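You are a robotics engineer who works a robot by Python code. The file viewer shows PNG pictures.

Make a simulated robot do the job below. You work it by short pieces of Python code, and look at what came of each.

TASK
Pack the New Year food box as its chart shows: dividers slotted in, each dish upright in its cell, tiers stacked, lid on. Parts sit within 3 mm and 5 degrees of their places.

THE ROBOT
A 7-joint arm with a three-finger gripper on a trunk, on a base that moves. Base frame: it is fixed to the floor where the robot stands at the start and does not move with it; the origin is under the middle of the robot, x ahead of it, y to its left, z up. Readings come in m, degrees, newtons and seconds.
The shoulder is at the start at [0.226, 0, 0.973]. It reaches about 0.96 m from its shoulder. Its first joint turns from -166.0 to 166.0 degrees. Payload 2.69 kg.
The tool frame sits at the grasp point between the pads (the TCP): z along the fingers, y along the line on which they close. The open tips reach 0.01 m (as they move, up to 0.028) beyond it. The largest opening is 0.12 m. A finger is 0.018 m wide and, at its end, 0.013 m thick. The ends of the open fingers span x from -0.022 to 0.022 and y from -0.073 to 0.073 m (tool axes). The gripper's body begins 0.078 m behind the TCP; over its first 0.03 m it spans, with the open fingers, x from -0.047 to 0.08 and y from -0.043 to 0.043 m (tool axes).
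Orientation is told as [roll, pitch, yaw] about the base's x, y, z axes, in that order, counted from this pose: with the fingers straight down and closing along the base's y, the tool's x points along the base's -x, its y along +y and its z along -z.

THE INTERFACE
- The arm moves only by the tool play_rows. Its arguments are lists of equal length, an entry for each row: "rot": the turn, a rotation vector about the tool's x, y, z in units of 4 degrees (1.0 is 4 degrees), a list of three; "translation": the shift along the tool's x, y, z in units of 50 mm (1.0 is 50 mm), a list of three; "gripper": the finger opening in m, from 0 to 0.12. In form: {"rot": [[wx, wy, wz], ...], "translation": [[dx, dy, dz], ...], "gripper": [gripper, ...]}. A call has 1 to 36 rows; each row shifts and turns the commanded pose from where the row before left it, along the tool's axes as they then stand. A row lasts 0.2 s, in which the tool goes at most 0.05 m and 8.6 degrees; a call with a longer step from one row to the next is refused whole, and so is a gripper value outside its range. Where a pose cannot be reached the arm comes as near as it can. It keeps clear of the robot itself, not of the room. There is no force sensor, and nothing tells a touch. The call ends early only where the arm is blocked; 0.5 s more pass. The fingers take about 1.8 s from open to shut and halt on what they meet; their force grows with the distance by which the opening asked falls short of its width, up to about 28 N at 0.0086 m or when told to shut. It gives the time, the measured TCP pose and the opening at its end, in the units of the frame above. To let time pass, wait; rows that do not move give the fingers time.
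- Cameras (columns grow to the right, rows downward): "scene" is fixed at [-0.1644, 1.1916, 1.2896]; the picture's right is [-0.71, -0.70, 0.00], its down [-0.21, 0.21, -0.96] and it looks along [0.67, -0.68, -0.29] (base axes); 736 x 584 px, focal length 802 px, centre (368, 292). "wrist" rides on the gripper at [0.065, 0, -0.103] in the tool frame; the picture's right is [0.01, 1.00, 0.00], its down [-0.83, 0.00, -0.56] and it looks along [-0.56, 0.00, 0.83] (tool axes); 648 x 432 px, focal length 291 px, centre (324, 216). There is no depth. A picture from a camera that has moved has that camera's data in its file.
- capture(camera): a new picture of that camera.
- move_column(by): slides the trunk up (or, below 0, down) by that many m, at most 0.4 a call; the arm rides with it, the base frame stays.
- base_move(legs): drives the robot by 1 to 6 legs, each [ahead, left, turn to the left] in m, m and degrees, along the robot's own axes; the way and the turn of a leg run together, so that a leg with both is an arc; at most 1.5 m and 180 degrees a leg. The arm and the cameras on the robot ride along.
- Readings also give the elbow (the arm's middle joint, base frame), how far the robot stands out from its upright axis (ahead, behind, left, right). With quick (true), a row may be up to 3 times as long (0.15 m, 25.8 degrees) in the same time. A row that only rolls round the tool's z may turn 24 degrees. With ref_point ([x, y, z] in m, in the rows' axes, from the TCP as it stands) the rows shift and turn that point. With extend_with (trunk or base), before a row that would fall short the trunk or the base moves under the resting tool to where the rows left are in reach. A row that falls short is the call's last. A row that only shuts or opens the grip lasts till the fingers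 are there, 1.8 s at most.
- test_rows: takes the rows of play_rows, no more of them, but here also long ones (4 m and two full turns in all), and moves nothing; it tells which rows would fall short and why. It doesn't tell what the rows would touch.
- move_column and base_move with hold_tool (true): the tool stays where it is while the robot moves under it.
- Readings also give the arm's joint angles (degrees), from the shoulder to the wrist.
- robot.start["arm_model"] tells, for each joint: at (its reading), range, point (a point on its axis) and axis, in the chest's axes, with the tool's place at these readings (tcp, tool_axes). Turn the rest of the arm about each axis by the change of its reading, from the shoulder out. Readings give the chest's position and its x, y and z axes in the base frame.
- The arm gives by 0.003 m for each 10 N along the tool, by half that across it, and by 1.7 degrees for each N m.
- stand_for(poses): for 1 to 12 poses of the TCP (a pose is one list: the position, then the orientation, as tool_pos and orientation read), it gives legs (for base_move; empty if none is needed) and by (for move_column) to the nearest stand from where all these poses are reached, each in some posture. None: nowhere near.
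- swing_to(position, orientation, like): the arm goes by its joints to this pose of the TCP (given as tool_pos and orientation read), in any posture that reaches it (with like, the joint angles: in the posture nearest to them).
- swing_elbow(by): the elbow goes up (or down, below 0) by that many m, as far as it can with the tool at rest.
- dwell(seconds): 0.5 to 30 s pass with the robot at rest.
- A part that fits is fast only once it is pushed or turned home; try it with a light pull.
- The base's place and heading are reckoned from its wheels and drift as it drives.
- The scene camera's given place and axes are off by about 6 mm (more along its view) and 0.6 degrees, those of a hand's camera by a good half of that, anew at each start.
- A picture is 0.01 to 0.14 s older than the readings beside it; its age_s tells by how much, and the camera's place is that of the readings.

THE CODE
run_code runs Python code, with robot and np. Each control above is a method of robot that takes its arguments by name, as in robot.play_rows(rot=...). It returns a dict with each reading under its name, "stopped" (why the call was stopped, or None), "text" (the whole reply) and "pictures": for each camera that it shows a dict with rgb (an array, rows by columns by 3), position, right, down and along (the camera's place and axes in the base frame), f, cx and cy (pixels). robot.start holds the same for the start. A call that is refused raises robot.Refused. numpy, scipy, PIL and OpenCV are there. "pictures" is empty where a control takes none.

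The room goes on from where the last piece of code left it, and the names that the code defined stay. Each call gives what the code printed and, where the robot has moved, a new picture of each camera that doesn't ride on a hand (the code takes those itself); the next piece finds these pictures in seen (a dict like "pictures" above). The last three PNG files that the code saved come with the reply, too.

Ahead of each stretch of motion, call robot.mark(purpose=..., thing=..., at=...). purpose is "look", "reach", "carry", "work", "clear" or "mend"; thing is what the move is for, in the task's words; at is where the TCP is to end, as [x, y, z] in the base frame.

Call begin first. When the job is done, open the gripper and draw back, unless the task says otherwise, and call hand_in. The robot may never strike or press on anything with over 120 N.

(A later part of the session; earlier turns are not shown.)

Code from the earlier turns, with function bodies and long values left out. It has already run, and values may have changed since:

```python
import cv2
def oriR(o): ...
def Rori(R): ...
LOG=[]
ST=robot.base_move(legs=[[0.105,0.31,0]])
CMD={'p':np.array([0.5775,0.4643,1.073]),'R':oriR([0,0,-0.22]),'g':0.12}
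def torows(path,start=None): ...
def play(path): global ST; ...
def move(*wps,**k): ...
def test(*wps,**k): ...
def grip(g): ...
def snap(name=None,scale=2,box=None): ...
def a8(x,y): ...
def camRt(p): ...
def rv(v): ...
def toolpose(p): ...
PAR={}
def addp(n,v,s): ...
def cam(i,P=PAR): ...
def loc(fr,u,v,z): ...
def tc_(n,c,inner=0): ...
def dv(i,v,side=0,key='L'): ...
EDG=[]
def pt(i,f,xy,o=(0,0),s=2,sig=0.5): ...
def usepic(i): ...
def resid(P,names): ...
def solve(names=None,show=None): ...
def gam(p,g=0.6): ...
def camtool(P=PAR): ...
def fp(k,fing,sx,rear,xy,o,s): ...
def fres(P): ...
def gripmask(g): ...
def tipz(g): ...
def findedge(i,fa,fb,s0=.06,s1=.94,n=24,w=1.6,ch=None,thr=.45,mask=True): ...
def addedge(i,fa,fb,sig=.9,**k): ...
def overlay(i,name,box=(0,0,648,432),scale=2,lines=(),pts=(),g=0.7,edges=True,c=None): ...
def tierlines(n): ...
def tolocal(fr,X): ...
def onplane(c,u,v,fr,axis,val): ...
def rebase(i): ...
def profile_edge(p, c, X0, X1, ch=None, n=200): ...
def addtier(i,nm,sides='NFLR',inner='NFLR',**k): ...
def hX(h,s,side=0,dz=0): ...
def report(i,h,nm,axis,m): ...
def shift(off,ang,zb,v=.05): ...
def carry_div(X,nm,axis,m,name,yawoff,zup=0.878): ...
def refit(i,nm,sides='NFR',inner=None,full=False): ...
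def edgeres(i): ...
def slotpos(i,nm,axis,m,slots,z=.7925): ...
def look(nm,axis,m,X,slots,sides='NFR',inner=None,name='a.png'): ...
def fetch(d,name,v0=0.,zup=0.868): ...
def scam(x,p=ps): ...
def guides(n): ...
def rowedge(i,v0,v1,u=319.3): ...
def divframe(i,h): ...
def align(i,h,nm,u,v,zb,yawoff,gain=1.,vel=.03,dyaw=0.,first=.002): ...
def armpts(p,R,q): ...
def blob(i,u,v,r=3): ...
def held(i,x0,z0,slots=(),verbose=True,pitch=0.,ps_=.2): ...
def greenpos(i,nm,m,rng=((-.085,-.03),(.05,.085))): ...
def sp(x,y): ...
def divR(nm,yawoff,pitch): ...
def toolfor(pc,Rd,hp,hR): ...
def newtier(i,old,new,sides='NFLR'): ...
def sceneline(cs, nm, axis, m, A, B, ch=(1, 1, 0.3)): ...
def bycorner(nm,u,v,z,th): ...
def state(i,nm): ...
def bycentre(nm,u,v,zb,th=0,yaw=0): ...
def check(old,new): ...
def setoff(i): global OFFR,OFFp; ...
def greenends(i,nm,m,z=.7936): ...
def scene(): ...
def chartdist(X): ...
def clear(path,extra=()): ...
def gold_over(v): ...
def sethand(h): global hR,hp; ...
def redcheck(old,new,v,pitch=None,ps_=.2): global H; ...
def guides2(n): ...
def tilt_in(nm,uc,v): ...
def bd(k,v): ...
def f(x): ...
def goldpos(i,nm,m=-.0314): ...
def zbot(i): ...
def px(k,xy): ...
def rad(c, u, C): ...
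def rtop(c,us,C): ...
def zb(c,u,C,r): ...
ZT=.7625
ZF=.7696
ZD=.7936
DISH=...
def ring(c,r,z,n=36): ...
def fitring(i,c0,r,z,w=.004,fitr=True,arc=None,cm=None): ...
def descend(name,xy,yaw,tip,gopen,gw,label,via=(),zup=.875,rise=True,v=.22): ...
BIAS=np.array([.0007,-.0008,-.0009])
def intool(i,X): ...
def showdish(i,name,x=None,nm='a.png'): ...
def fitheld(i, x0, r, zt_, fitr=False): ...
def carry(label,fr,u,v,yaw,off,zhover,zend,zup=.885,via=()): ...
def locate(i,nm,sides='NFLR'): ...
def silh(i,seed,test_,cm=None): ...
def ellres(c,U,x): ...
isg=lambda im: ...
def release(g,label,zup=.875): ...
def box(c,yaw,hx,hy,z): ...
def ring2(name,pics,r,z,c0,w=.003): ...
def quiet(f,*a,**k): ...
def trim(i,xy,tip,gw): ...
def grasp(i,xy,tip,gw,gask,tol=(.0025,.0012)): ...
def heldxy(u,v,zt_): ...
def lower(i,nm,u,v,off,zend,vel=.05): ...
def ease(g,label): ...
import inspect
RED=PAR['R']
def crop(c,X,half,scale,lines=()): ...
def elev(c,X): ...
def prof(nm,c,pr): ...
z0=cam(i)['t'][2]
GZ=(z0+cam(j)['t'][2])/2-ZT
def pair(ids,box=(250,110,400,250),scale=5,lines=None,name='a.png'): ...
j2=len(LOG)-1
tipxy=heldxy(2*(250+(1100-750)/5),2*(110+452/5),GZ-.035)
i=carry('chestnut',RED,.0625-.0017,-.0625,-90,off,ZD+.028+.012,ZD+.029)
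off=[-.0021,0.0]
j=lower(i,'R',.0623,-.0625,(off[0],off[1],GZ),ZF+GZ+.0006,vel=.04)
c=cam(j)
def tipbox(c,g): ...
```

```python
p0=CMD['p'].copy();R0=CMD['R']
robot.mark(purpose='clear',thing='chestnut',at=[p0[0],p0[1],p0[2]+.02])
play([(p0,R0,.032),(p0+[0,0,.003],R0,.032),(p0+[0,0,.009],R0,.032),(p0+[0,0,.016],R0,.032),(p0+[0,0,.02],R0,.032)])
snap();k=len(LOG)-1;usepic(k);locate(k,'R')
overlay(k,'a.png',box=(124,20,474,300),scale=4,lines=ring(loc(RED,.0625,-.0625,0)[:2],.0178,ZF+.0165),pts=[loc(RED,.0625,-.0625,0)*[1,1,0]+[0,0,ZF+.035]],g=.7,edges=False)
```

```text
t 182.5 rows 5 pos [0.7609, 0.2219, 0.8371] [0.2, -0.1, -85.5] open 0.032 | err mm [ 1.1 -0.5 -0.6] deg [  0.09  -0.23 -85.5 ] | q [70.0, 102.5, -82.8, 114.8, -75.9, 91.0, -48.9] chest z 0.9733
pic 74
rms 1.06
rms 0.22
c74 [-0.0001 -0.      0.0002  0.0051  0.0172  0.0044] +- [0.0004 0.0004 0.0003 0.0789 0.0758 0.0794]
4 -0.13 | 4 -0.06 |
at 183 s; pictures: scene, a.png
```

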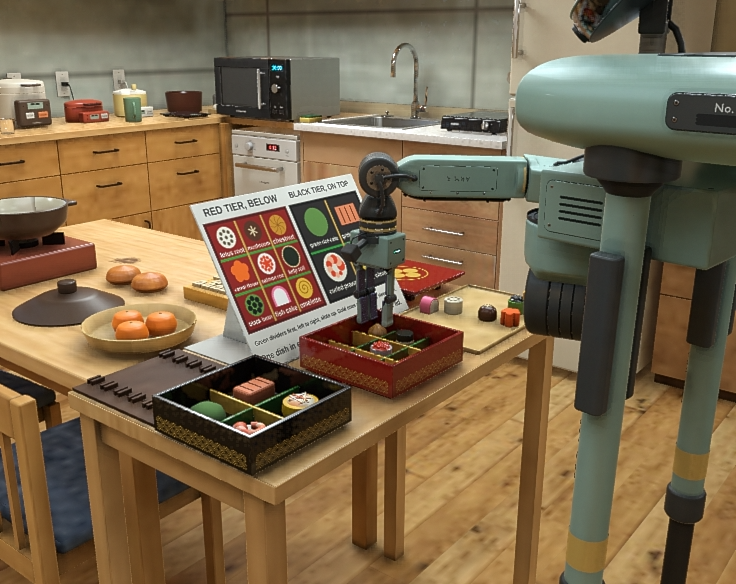

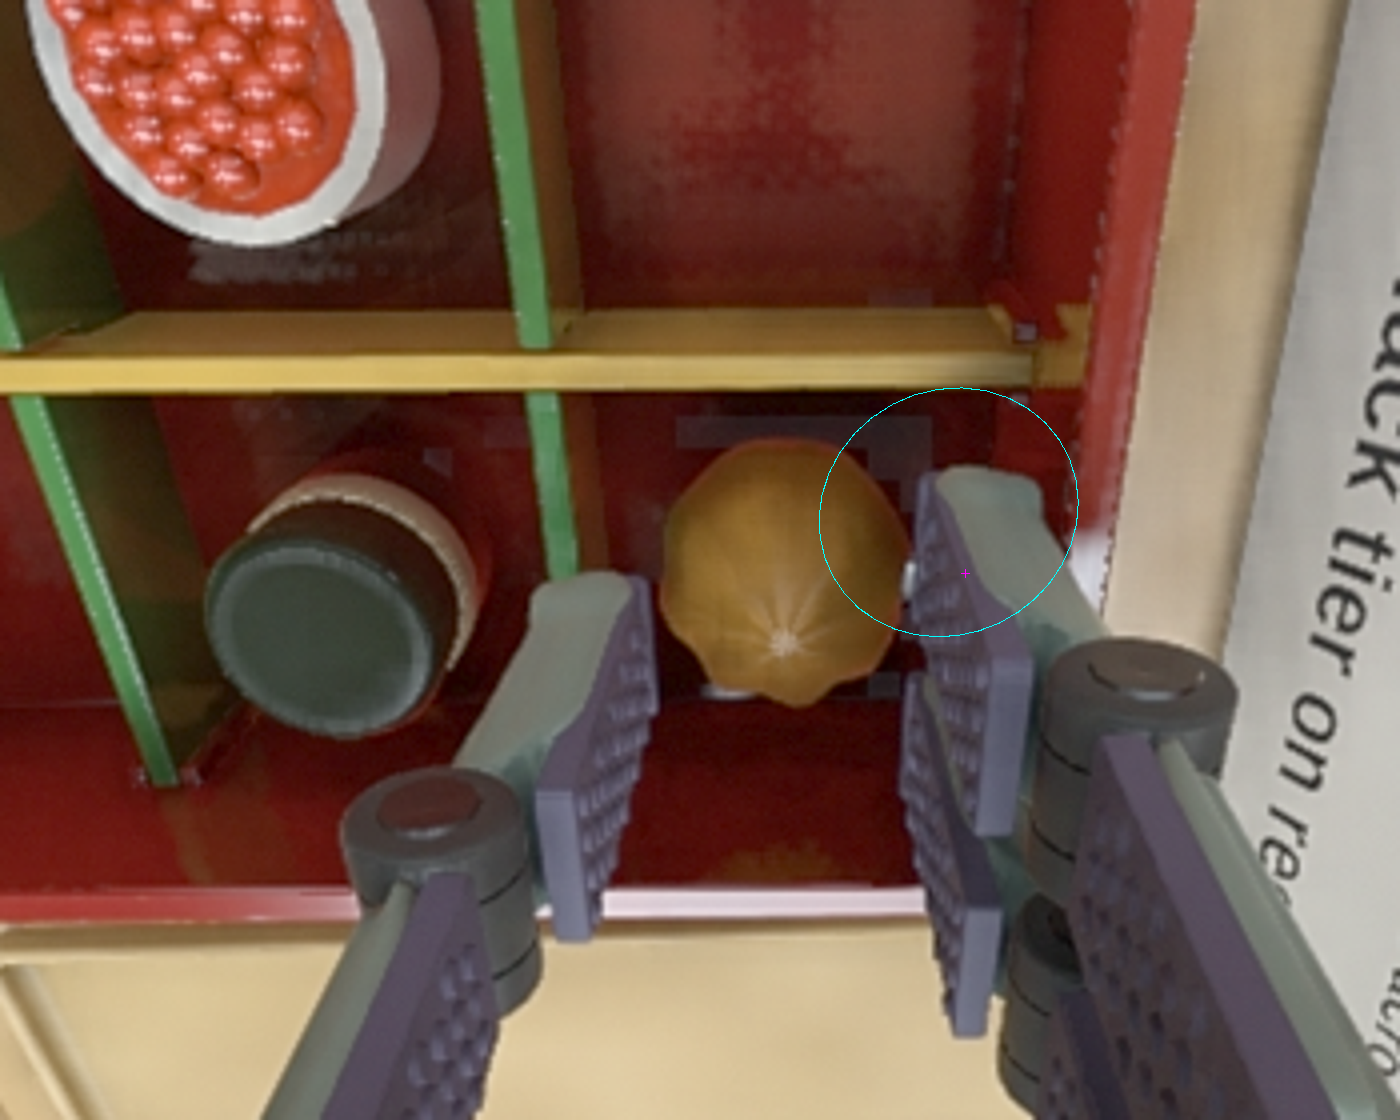

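```python
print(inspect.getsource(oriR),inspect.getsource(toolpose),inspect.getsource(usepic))
R0=np.diag([-1.,1.,-1.])
print(Rori(CMD['R']),oriR([0,0,0]))
# names that helpers rely on
import dis,types
used=set()
for n_,f_ in list(globals().items()):
    if isinstance(f_,types.FunctionType):
        def walk(co):
            for ins in dis.get_instructions(co):
                if ins.opname=='LOAD_GLOBAL' and ins.argval in globals() and not callable(globals()[ins.argval]) and not isinstance(globals()[ins.argval],types.ModuleType): used.add(ins.argval)
            for k_ in co.co_consts:
                if isinstance(k_,types.CodeType): walk(k_)
        walk(f_.__code__)
print(sorted(used))
del LOG[74]['T'];EDG[:]=[e for e in EDG if e[0]!=74];PAR['c74']=np.zeros(6);locate(74,'R')
overlay(74,'a.png',box=(124,20,474,300),scale=4,lines=tierlines('R')+ring(loc(RED,.0625,-.0625,0)[:2],.0178,ZF+.0165),pts=[loc(RED,.0625,-.0625,0)*[1,1,0]+[0,0,ZF+.035]],g=.7,edges=False)
```

```text
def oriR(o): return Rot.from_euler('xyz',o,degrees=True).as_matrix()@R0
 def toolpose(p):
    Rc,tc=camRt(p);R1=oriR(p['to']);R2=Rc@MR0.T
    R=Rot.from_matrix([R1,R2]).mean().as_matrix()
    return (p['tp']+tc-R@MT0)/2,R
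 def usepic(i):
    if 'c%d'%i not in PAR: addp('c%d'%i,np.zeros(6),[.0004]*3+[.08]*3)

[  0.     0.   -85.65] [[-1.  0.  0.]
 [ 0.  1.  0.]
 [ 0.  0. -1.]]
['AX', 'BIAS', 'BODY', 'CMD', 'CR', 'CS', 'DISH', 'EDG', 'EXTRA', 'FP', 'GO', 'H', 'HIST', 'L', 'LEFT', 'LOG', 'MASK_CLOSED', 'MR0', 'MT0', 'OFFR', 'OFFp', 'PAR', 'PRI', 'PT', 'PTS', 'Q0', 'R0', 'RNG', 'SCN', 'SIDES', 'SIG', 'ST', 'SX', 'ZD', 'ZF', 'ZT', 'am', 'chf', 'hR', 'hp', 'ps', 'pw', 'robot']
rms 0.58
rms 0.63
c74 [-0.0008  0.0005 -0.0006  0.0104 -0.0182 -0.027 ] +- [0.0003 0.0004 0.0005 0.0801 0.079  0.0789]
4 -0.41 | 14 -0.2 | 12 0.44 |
at 183 s; pictures: a.png
```

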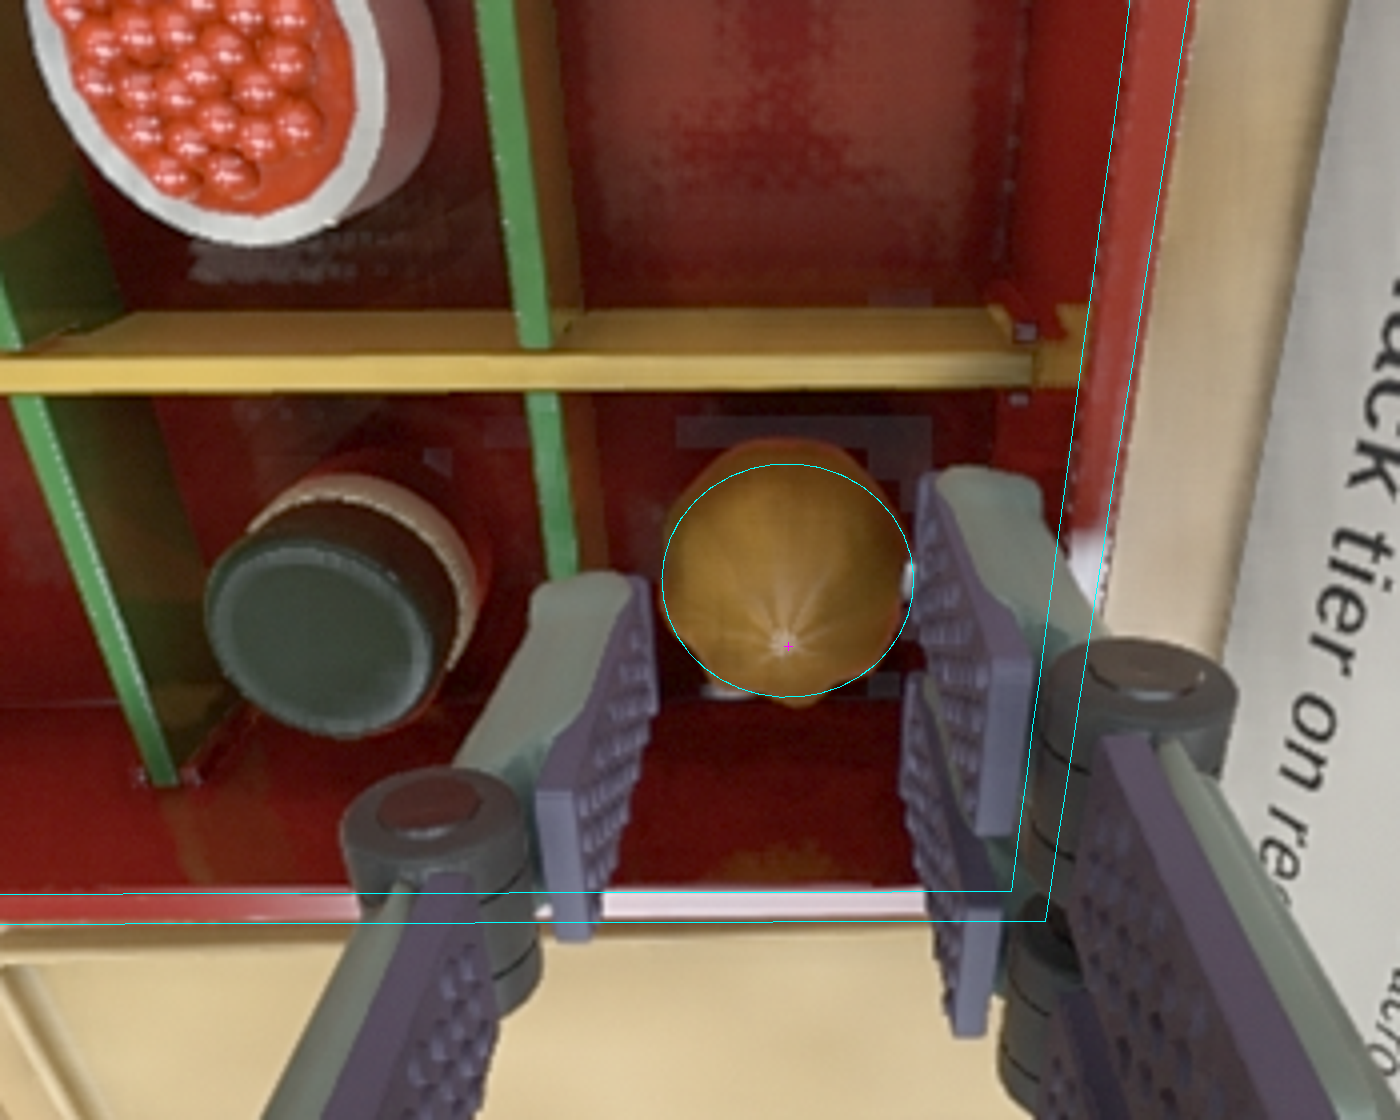

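```python
for n_,f_ in list(globals().items()):
    if isinstance(f_,types.FunctionType):
        try:
            if any(ins.opname=='LOAD_GLOBAL' and ins.argval in('L','H') for ins in dis.get_instructions(f_)): print(n_)
        except: pass
DISH['chestnut']['done']=1
LOG[74].pop('mask',None);LOG[74]['mask']=gripmask(LOG[74]['open'])
newtier(74,'R','R2')
print(PAR['R'],PAR['R2'])
overlay(74,'a.png',lines=tierlines('R2'),g=.7,edges=True)
```

```text
bycorner
state
check
gold_over
redcheck
rms 0.48
rms 0.48
rms 0.48
c74 [-0.      0.      0.     -0.0057 -0.0097 -0.0069] +- [0.0004 0.0004 0.0004 0.0801 0.0798 0.0793]
R2 [0.6947 0.277  4.644 ] +- [0.0005 0.0005 0.1666]
5 -0.0 | 17 -0.49 | 16 0.5 | 
tier moved mm [ 1.0071 -0.8877  0.    ] 0.2939747575407754
[0.6936 0.2778 4.35  ] [0.6947 0.277  4.644 ]
at 183 s; pictures: a.png
```

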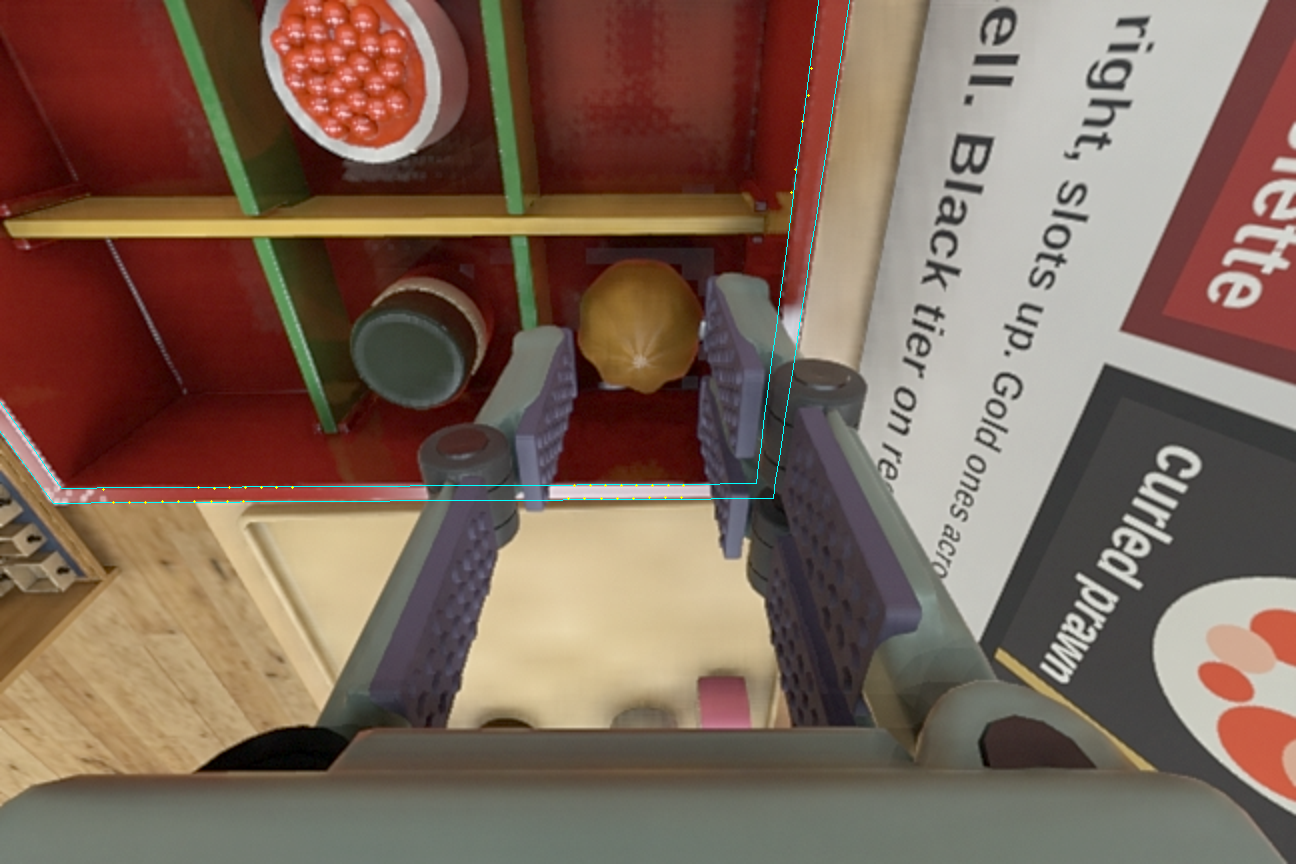

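```python
D=DISH['mushroom']
p0=CMD['p'].copy()
g=np.array([*D['c'],ZT+.0195+.028])
robot.mark(purpose='reach',thing='mushroom',at=g.tolist())
move(dict(p=p0+[-.004,0,.035],v=.12,r=.02),dict(p=[g[0],g[1],.875],o=[0,0,4.5],g=.05,v=.22,r=.025),dict(p=g+[0,0,.02],v=.1,r=.005),dict(p=g-BIAS,v=.06))
snap();i=len(LOG)-1;usepic(i);showdish(i,'mushroom')
```

```text
t 186.0 rows 18 pos [0.7072, -0.0299, 0.8704] [-0.4, -0.3, 2.5] open 0.0489 | err mm [ 1.5  3.8 59.5] deg [-0.38 -0.32 -2.  ] | q [88.0, 87.7, -66.6, 98.6, -89.1, 113.3, -172.4] chest z 0.9618
pic 75
mushroom in tool mm [  1.5  -4.  108.1] tip above tray 80.2
at 186 s; pictures: scene, a.png
```

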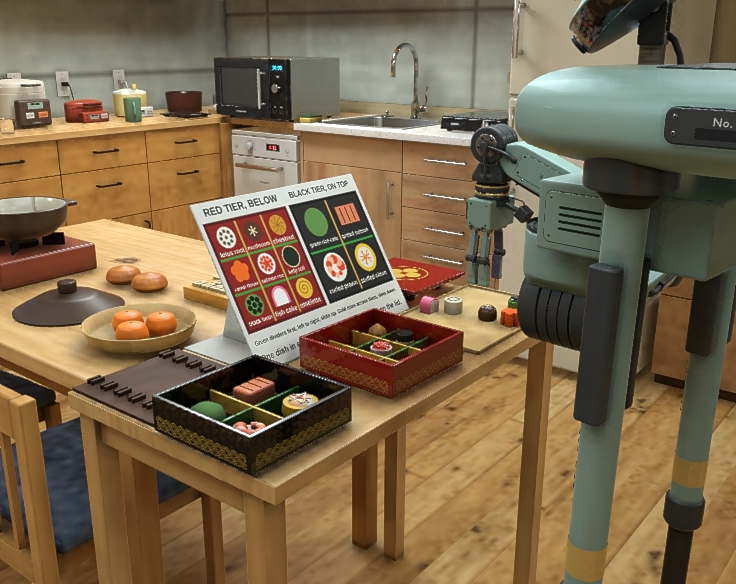

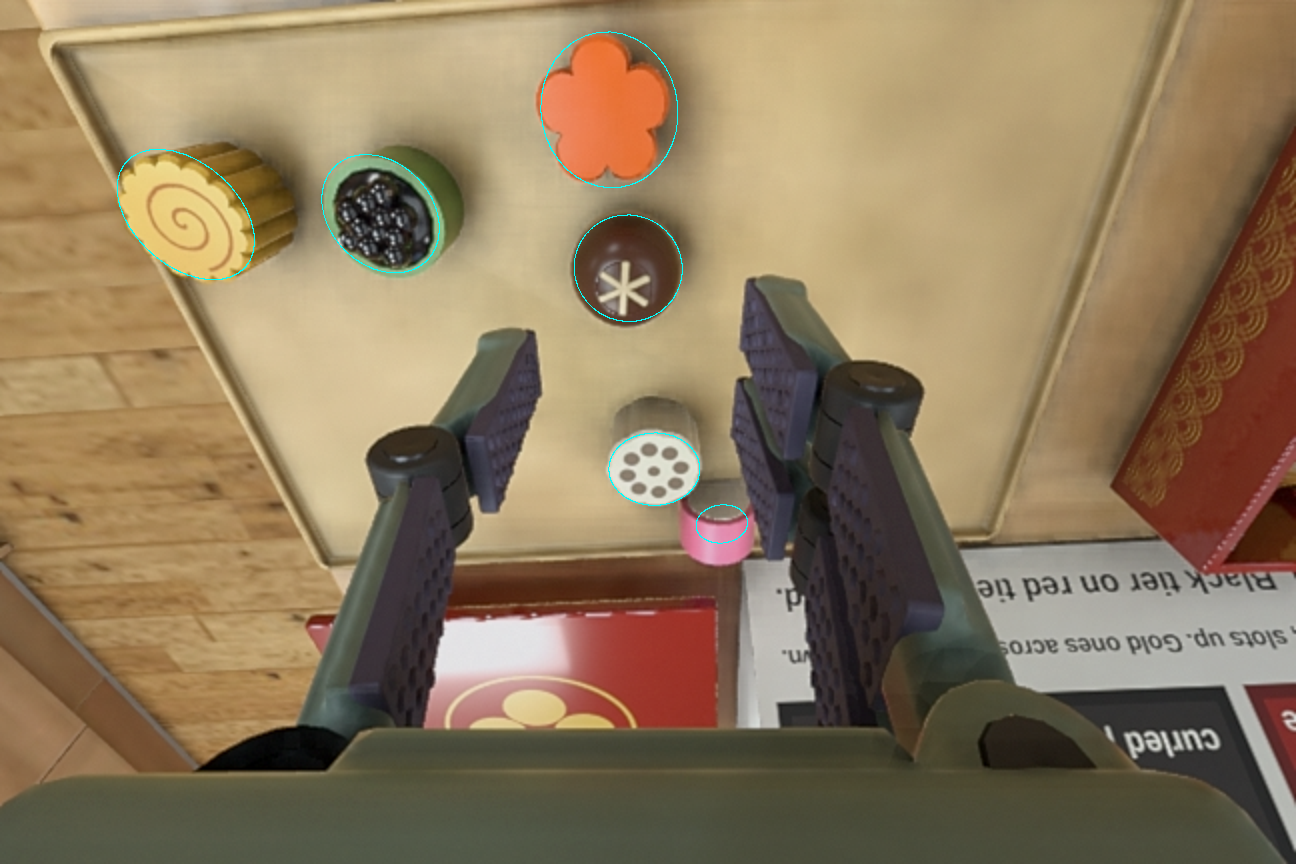

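```python
print(robot.test_rows(rot=[[0,0,0]],translation=[[0,0,0]],gripper=[.05])['text'])
print(robot.test_rows(rot=[[0,0,0],[0,0,-1]],translation=[[0,0,0],[0,0,0]],gripper=[.05,.05])['text'])
print(robot.test_rows(rot=[[0,0,0]],translation=[[0,0,30]],gripper=[.05]))
print(cam(75)['t'],Rori(cam(75)['R']))
```

```text
every row is in reach
would fall short: row 2 (row 2: joint 6, 7 at its end (1 is at the shoulder); short by 0.001 m and 4.0 degrees; another posture of the arm reaches the last pose; with extend_with the robot looks for a place from which the rows are in reach)
{'stopped': None, 'text': 'would fall short: row 1 (row 1: joint 7 at its end (1 is at the shoulder); short by 1.419 m and 1.0 degrees; no clear posture reaches the last pose from here; with extend_with the robot looks for a place from which the rows are in reach)', 'would fall short': 'row 1 (row 1: joint 7 at its end (1 is at the shoulder); short by 1.419 m and 1.0 degrees; no clear posture reaches the last pose from here; with extend_with the robot looks for a place from which the rows are in reach)', 'pictures': {}}
[ 0.7071 -0.0299  0.8706] [-0.3006 -0.2967  2.426 ]
at 186 s; pictures: scene
```

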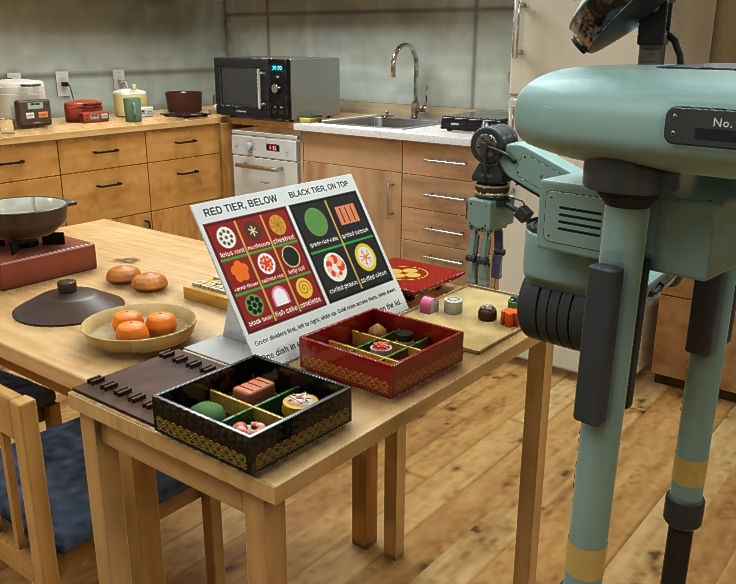

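```python
c=cam(75);CMD.update(p=c['t'].copy(),R=c['R'].copy(),g=.05)
_play=play
def play(path,force=False):
    if not force:
        t=robot.test_rows(**torows(path[:36]))['text']
        if 'every row is in reach' not in t: raise RuntimeError(t)
    ok=_play(path)
    if 'out of reach' in ST['text']: print('SHORT!',ST['text']);ok=False
    return ok
g=np.array([*D['c'],ZT+.0195+.028])
move(dict(p=g+[0,0,.035],o=[0,0,-14],g=.05,v=.1,r=.008),dict(p=g-BIAS*[0,0,1],v=.06))
snap();i=len(LOG)-1;usepic(i);showdish(i,'mushroom')
```

```text
t 187.8 rows 7 pos [0.7063, -0.0339, 0.8115] [0.2, 0.1, -13.9] open 0.0489 | err mm [-0.1  0.6  0.6] deg [0.22 0.05 0.1 ] | q [92.2, 91.7, -79.7, 100.7, -86.2, 99.8, -157.3] chest z 0.9646
pic 76
mushroom in tool mm [-0.2 -0.2 48.3] tip above tray 20.3
at 188 s; pictures: scene, a.png
```

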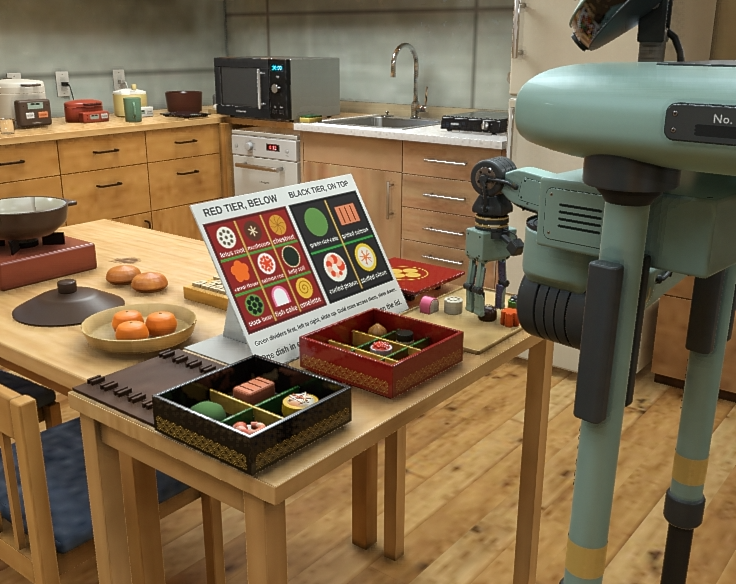

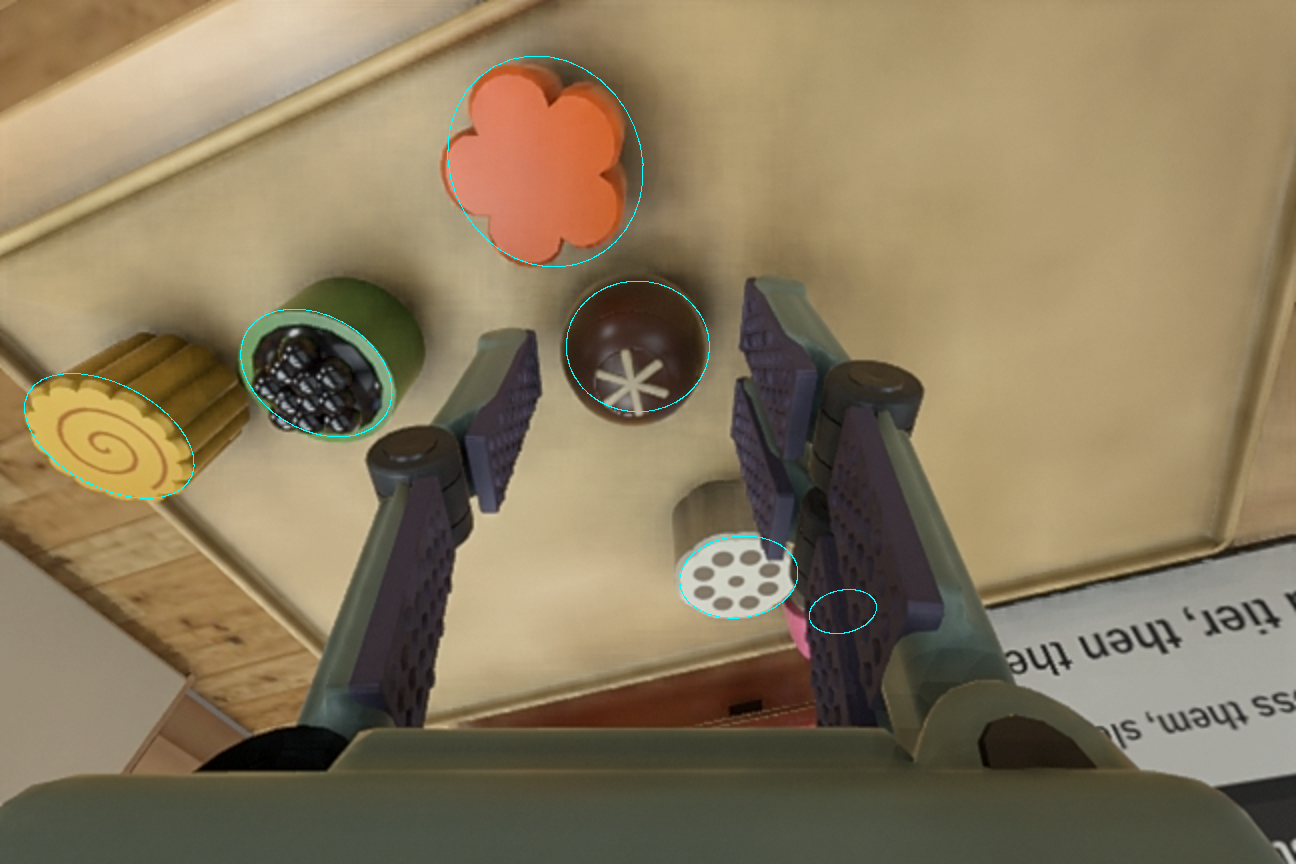

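```python
z0=cam(i)['t'][2]
grip(.028);snap();j=len(LOG)-1;usepic(j);GZ=(z0+cam(j)['t'][2])/2-ZT;print('GZ',GZ,cam(j)['t'][2]-z0)
pair([i,j])
```

```text
t 188.9 rows 1 pos [0.7062, -0.0341, 0.8112] [0.2, 0.1, -13.9] open 0.0323 | err mm [-0.2  0.4  0.3] deg [0.22 0.05 0.1 ] | q [92.2, 91.7, -79.7, 100.7, -86.2, 99.8, -157.3] chest z 0.9646
pic 77
GZ 0.04810993002098618 -0.00030171031171633
at 189 s; pictures: scene, a.png
```

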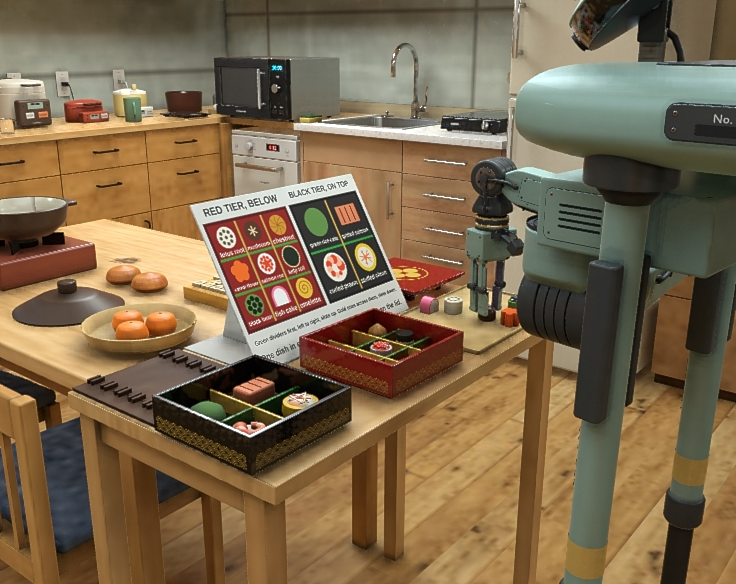

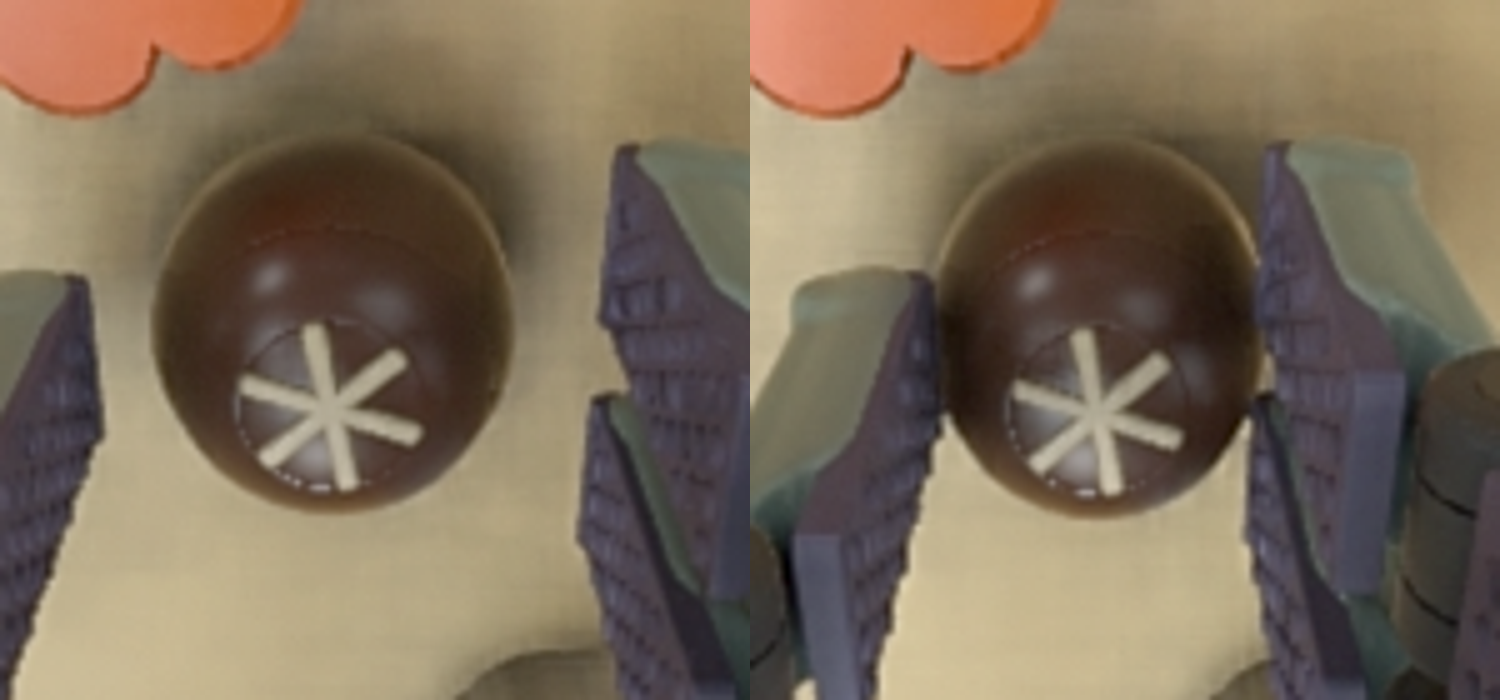

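```python
st=heldxy(2*(250+(1097-750)/5),2*(110+413/5),GZ-.029);print(st)
off=[st[0],st[1]]
RED=PAR['R2']
i=carry('mushroom',RED,.0625,0,0,off,ZD+.028+.012,ZD+.029)
LOG[i]['mask']=gripmask(LOG[i]['open']);cv2.circle(LOG[i]['mask'],(320,190),62,1,-1)
newtier(i,'R2','R3');print(PAR['R3'])
overlay(i,'a.png',lines=tierlines('R3')+ring(loc(PAR['R3'],0,0,0)[:2],.018,ZF+.0252)+ring(loc(PAR['R3'],0,-.0625,0)[:2],.015,ZF+.0324),pts=[loc(PAR['R3'],.0625,0,0)*[1,1,0]+[0,0,cam(i)['t'][2]-GZ+.029],loc(PAR['R3'],.0625,-.0625,0)*[1,1,0]+[0,0,ZF+.035]],g=.8,edges=True)
pair([j,i],name='b.png')
```

```text
[-0.0015  0.0001]
t 192.6 rows 16 pos [0.755, 0.2842, 0.8342] [0.4, -0.2, 4.6] open 0.0323 | err mm [ 0.2  1.6 -0.3] deg [ 0.41 -0.17 -0.04] | q [63.3, 101.0, -81.3, 117.2, -76.1, 92.3, -129.7] chest z 0.9708
pic 78
rms 0.48
rms 0.48
rms 0.48
c78 [ 0.     -0.     -0.0007 -0.0145  0.0143 -0.005 ] +- [0.0004 0.0004 0.0001 0.0787 0.0743 0.0792]
R3 [0.6941 0.2773 4.8758] +- [0.0005 0.0004 0.1528]
11 0.22 | 4 -0.58 | 20 -0.57 | 16 0.64 | 9 0.29 | 12 -0.1 | 
tier moved mm [-0.52    0.3841  0.    ] 0.23186433335002743
[0.6941 0.2773 4.8758]
at 193 s; pictures: scene, a.png, b.png
```

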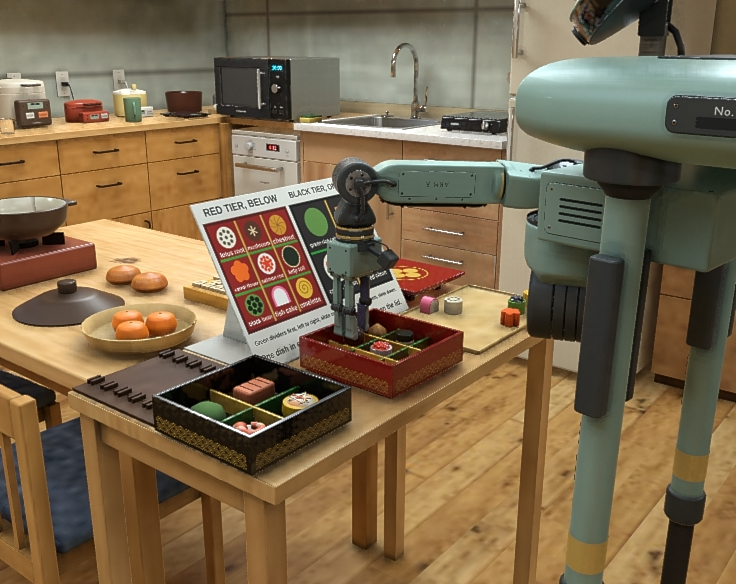

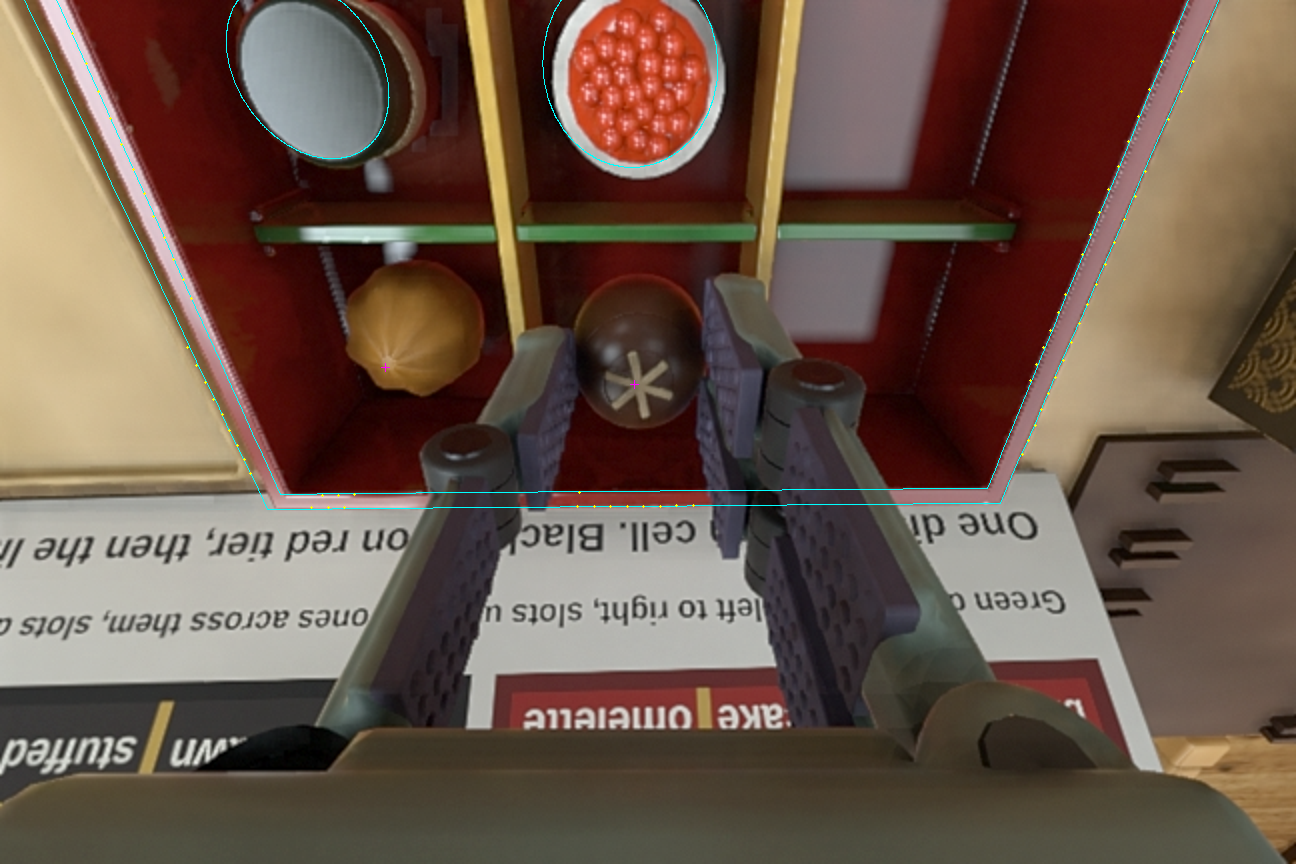

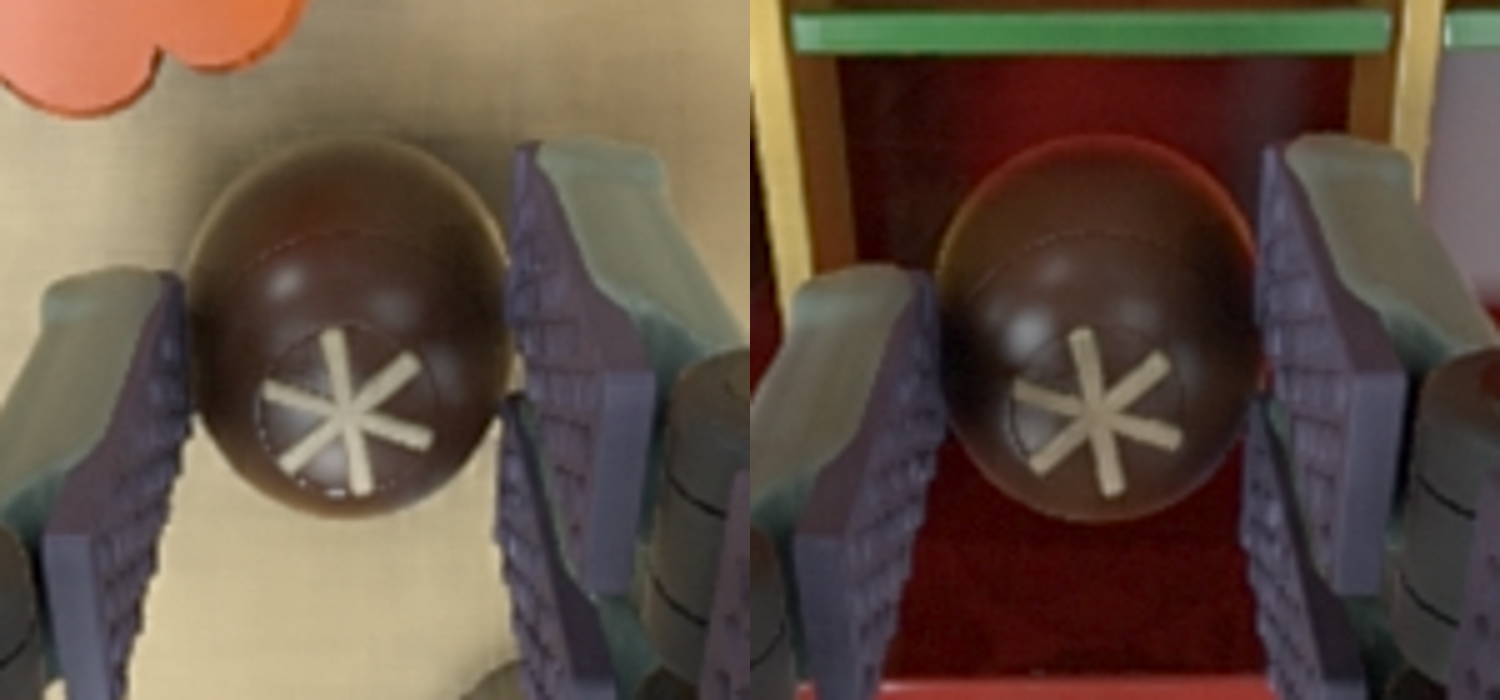

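```python
RED=PAR['R3']
j=lower(i,'R3',.0625,0,(off[0],off[1],GZ),ZD+.028+.0005,vel=.04)
overlay(j,'a.png',box=(174,60,474,300),scale=4,lines=tipbox(cam(j),LOG[j]['open'])+tierlines('R3'),g=.7,edges=False)
```

```text
dish off its place mm [0.3 1.3]
t 193.5 rows 3 pos [0.7559, 0.2821, 0.8242] [0.4, -0.2, 4.6] open 0.0323 | err mm [1.2 0.5 0.8] deg [ 0.41 -0.17 -0.04] | q [63.3, 100.3, -82.4, 117.7, -77.2, 91.5, -129.6] chest z 0.9708
pic 79
rms 0.78
rms 0.6
c79 [-0.0012  0.0001  0.0002 -0.0146  0.0102 -0.0789] +- [0.0002 0.0001 0.0001 0.0758 0.0722 0.0826]
11 0.11 | 9 -0.47 | 19 -0.52 | 14 0.83 | 10 -0.6 | 17 0.22 | 
dish off mm [-0.8  0.1] base above floor 6.2 tips above dividers 2.3
at 194 s; pictures: scene, a.png
```

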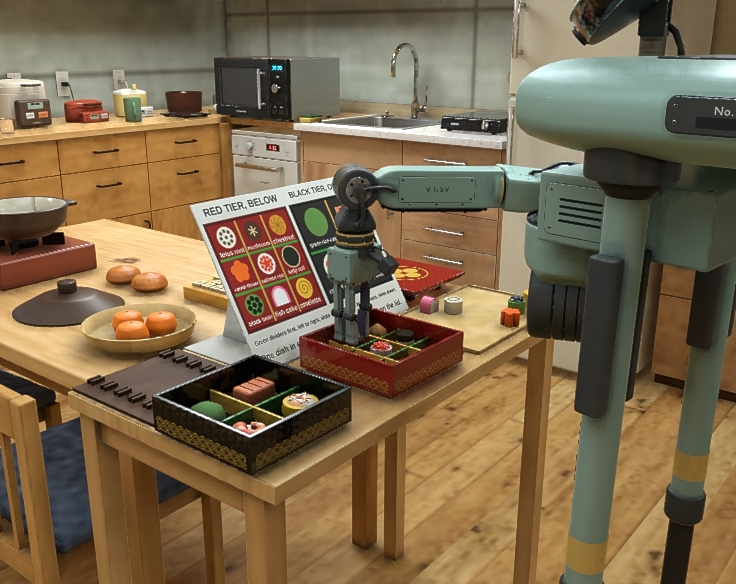

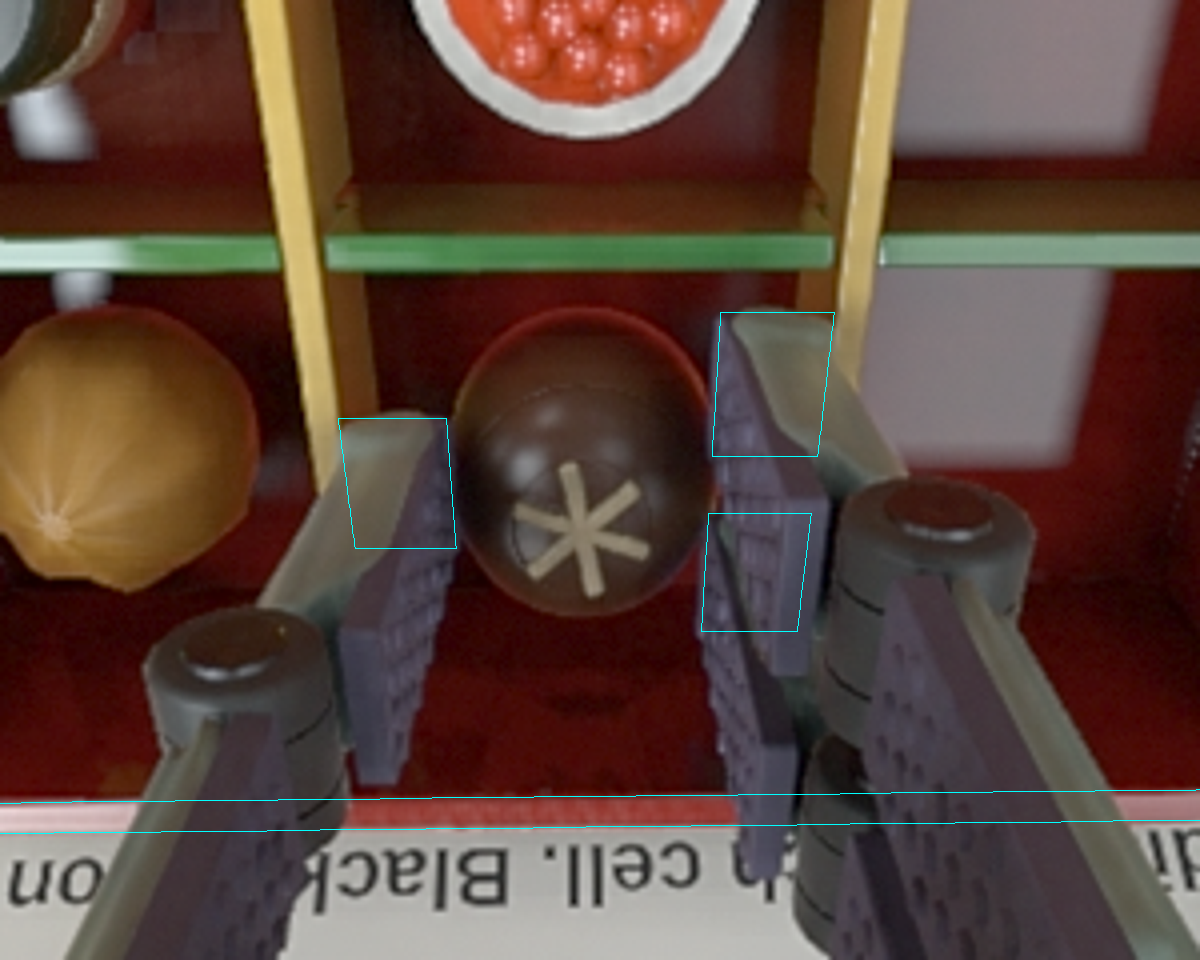

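```python
eu=loc(RED,1,0,0)-loc(RED,0,0,0);ev=loc(RED,0,1,0)-loc(RED,0,0,0)
p0=CMD['p'].copy();Rc_=CMD['R'];g_=CMD['g']
play([(p0+eu*.0008+[0,0,-.0018],Rc_,g_),(p0+eu*.0008+[0,0,-.0018],Rc_,g_)])
k=ease(.038,'mushroom');locate(k,'R3');print('tips',cam(k)['t'][2]-.028-ZD)
overlay(k,'a.png',box=(174,60,474,300),scale=4,lines=tierlines('R3')+ring(loc(RED,.0625,0,0)[:2],.0188,ZF+.012),pts=[loc(RED,.0625,0,0)*[1,1,0]+[0,0,ZF+.029]],g=.7,edges=False)
```

```text
t 194.0 rows 2 pos [0.7564, 0.2834, 0.8213] [0.4, -0.2, 4.6] open 0.0323 | err mm [ 0.9  1.8 -0.3] deg [ 0.41 -0.17 -0.04] | q [63.1, 100.1, -82.7, 117.6, -77.5, 91.4, -129.5] chest z 0.9707
t 194.6 rows 1 pos [0.7565, 0.283, 0.8215] [0.4, -0.2, 4.6] open 0.0377 | err mm [ 1.   1.4 -0.1] deg [ 0.41 -0.17 -0.04] | q [63.1, 100.1, -82.7, 117.6, -77.5, 91.4, -129.5] chest z 0.9708
pic 80
rms 0.62
rms 0.64
c80 [-0.0007 -0.0005  0.0005 -0.0494  0.0469 -0.0237] +- [0.0002 0.0001 0.0001 0.0853 0.0802 0.0729]
12 -0.14 | 8 -0.11 | 19 -0.62 | 15 0.87 | 5 1.15 | 17 -0.43 | 
tips -0.0002663627541784619
at 195 s; pictures: scene, a.png
```

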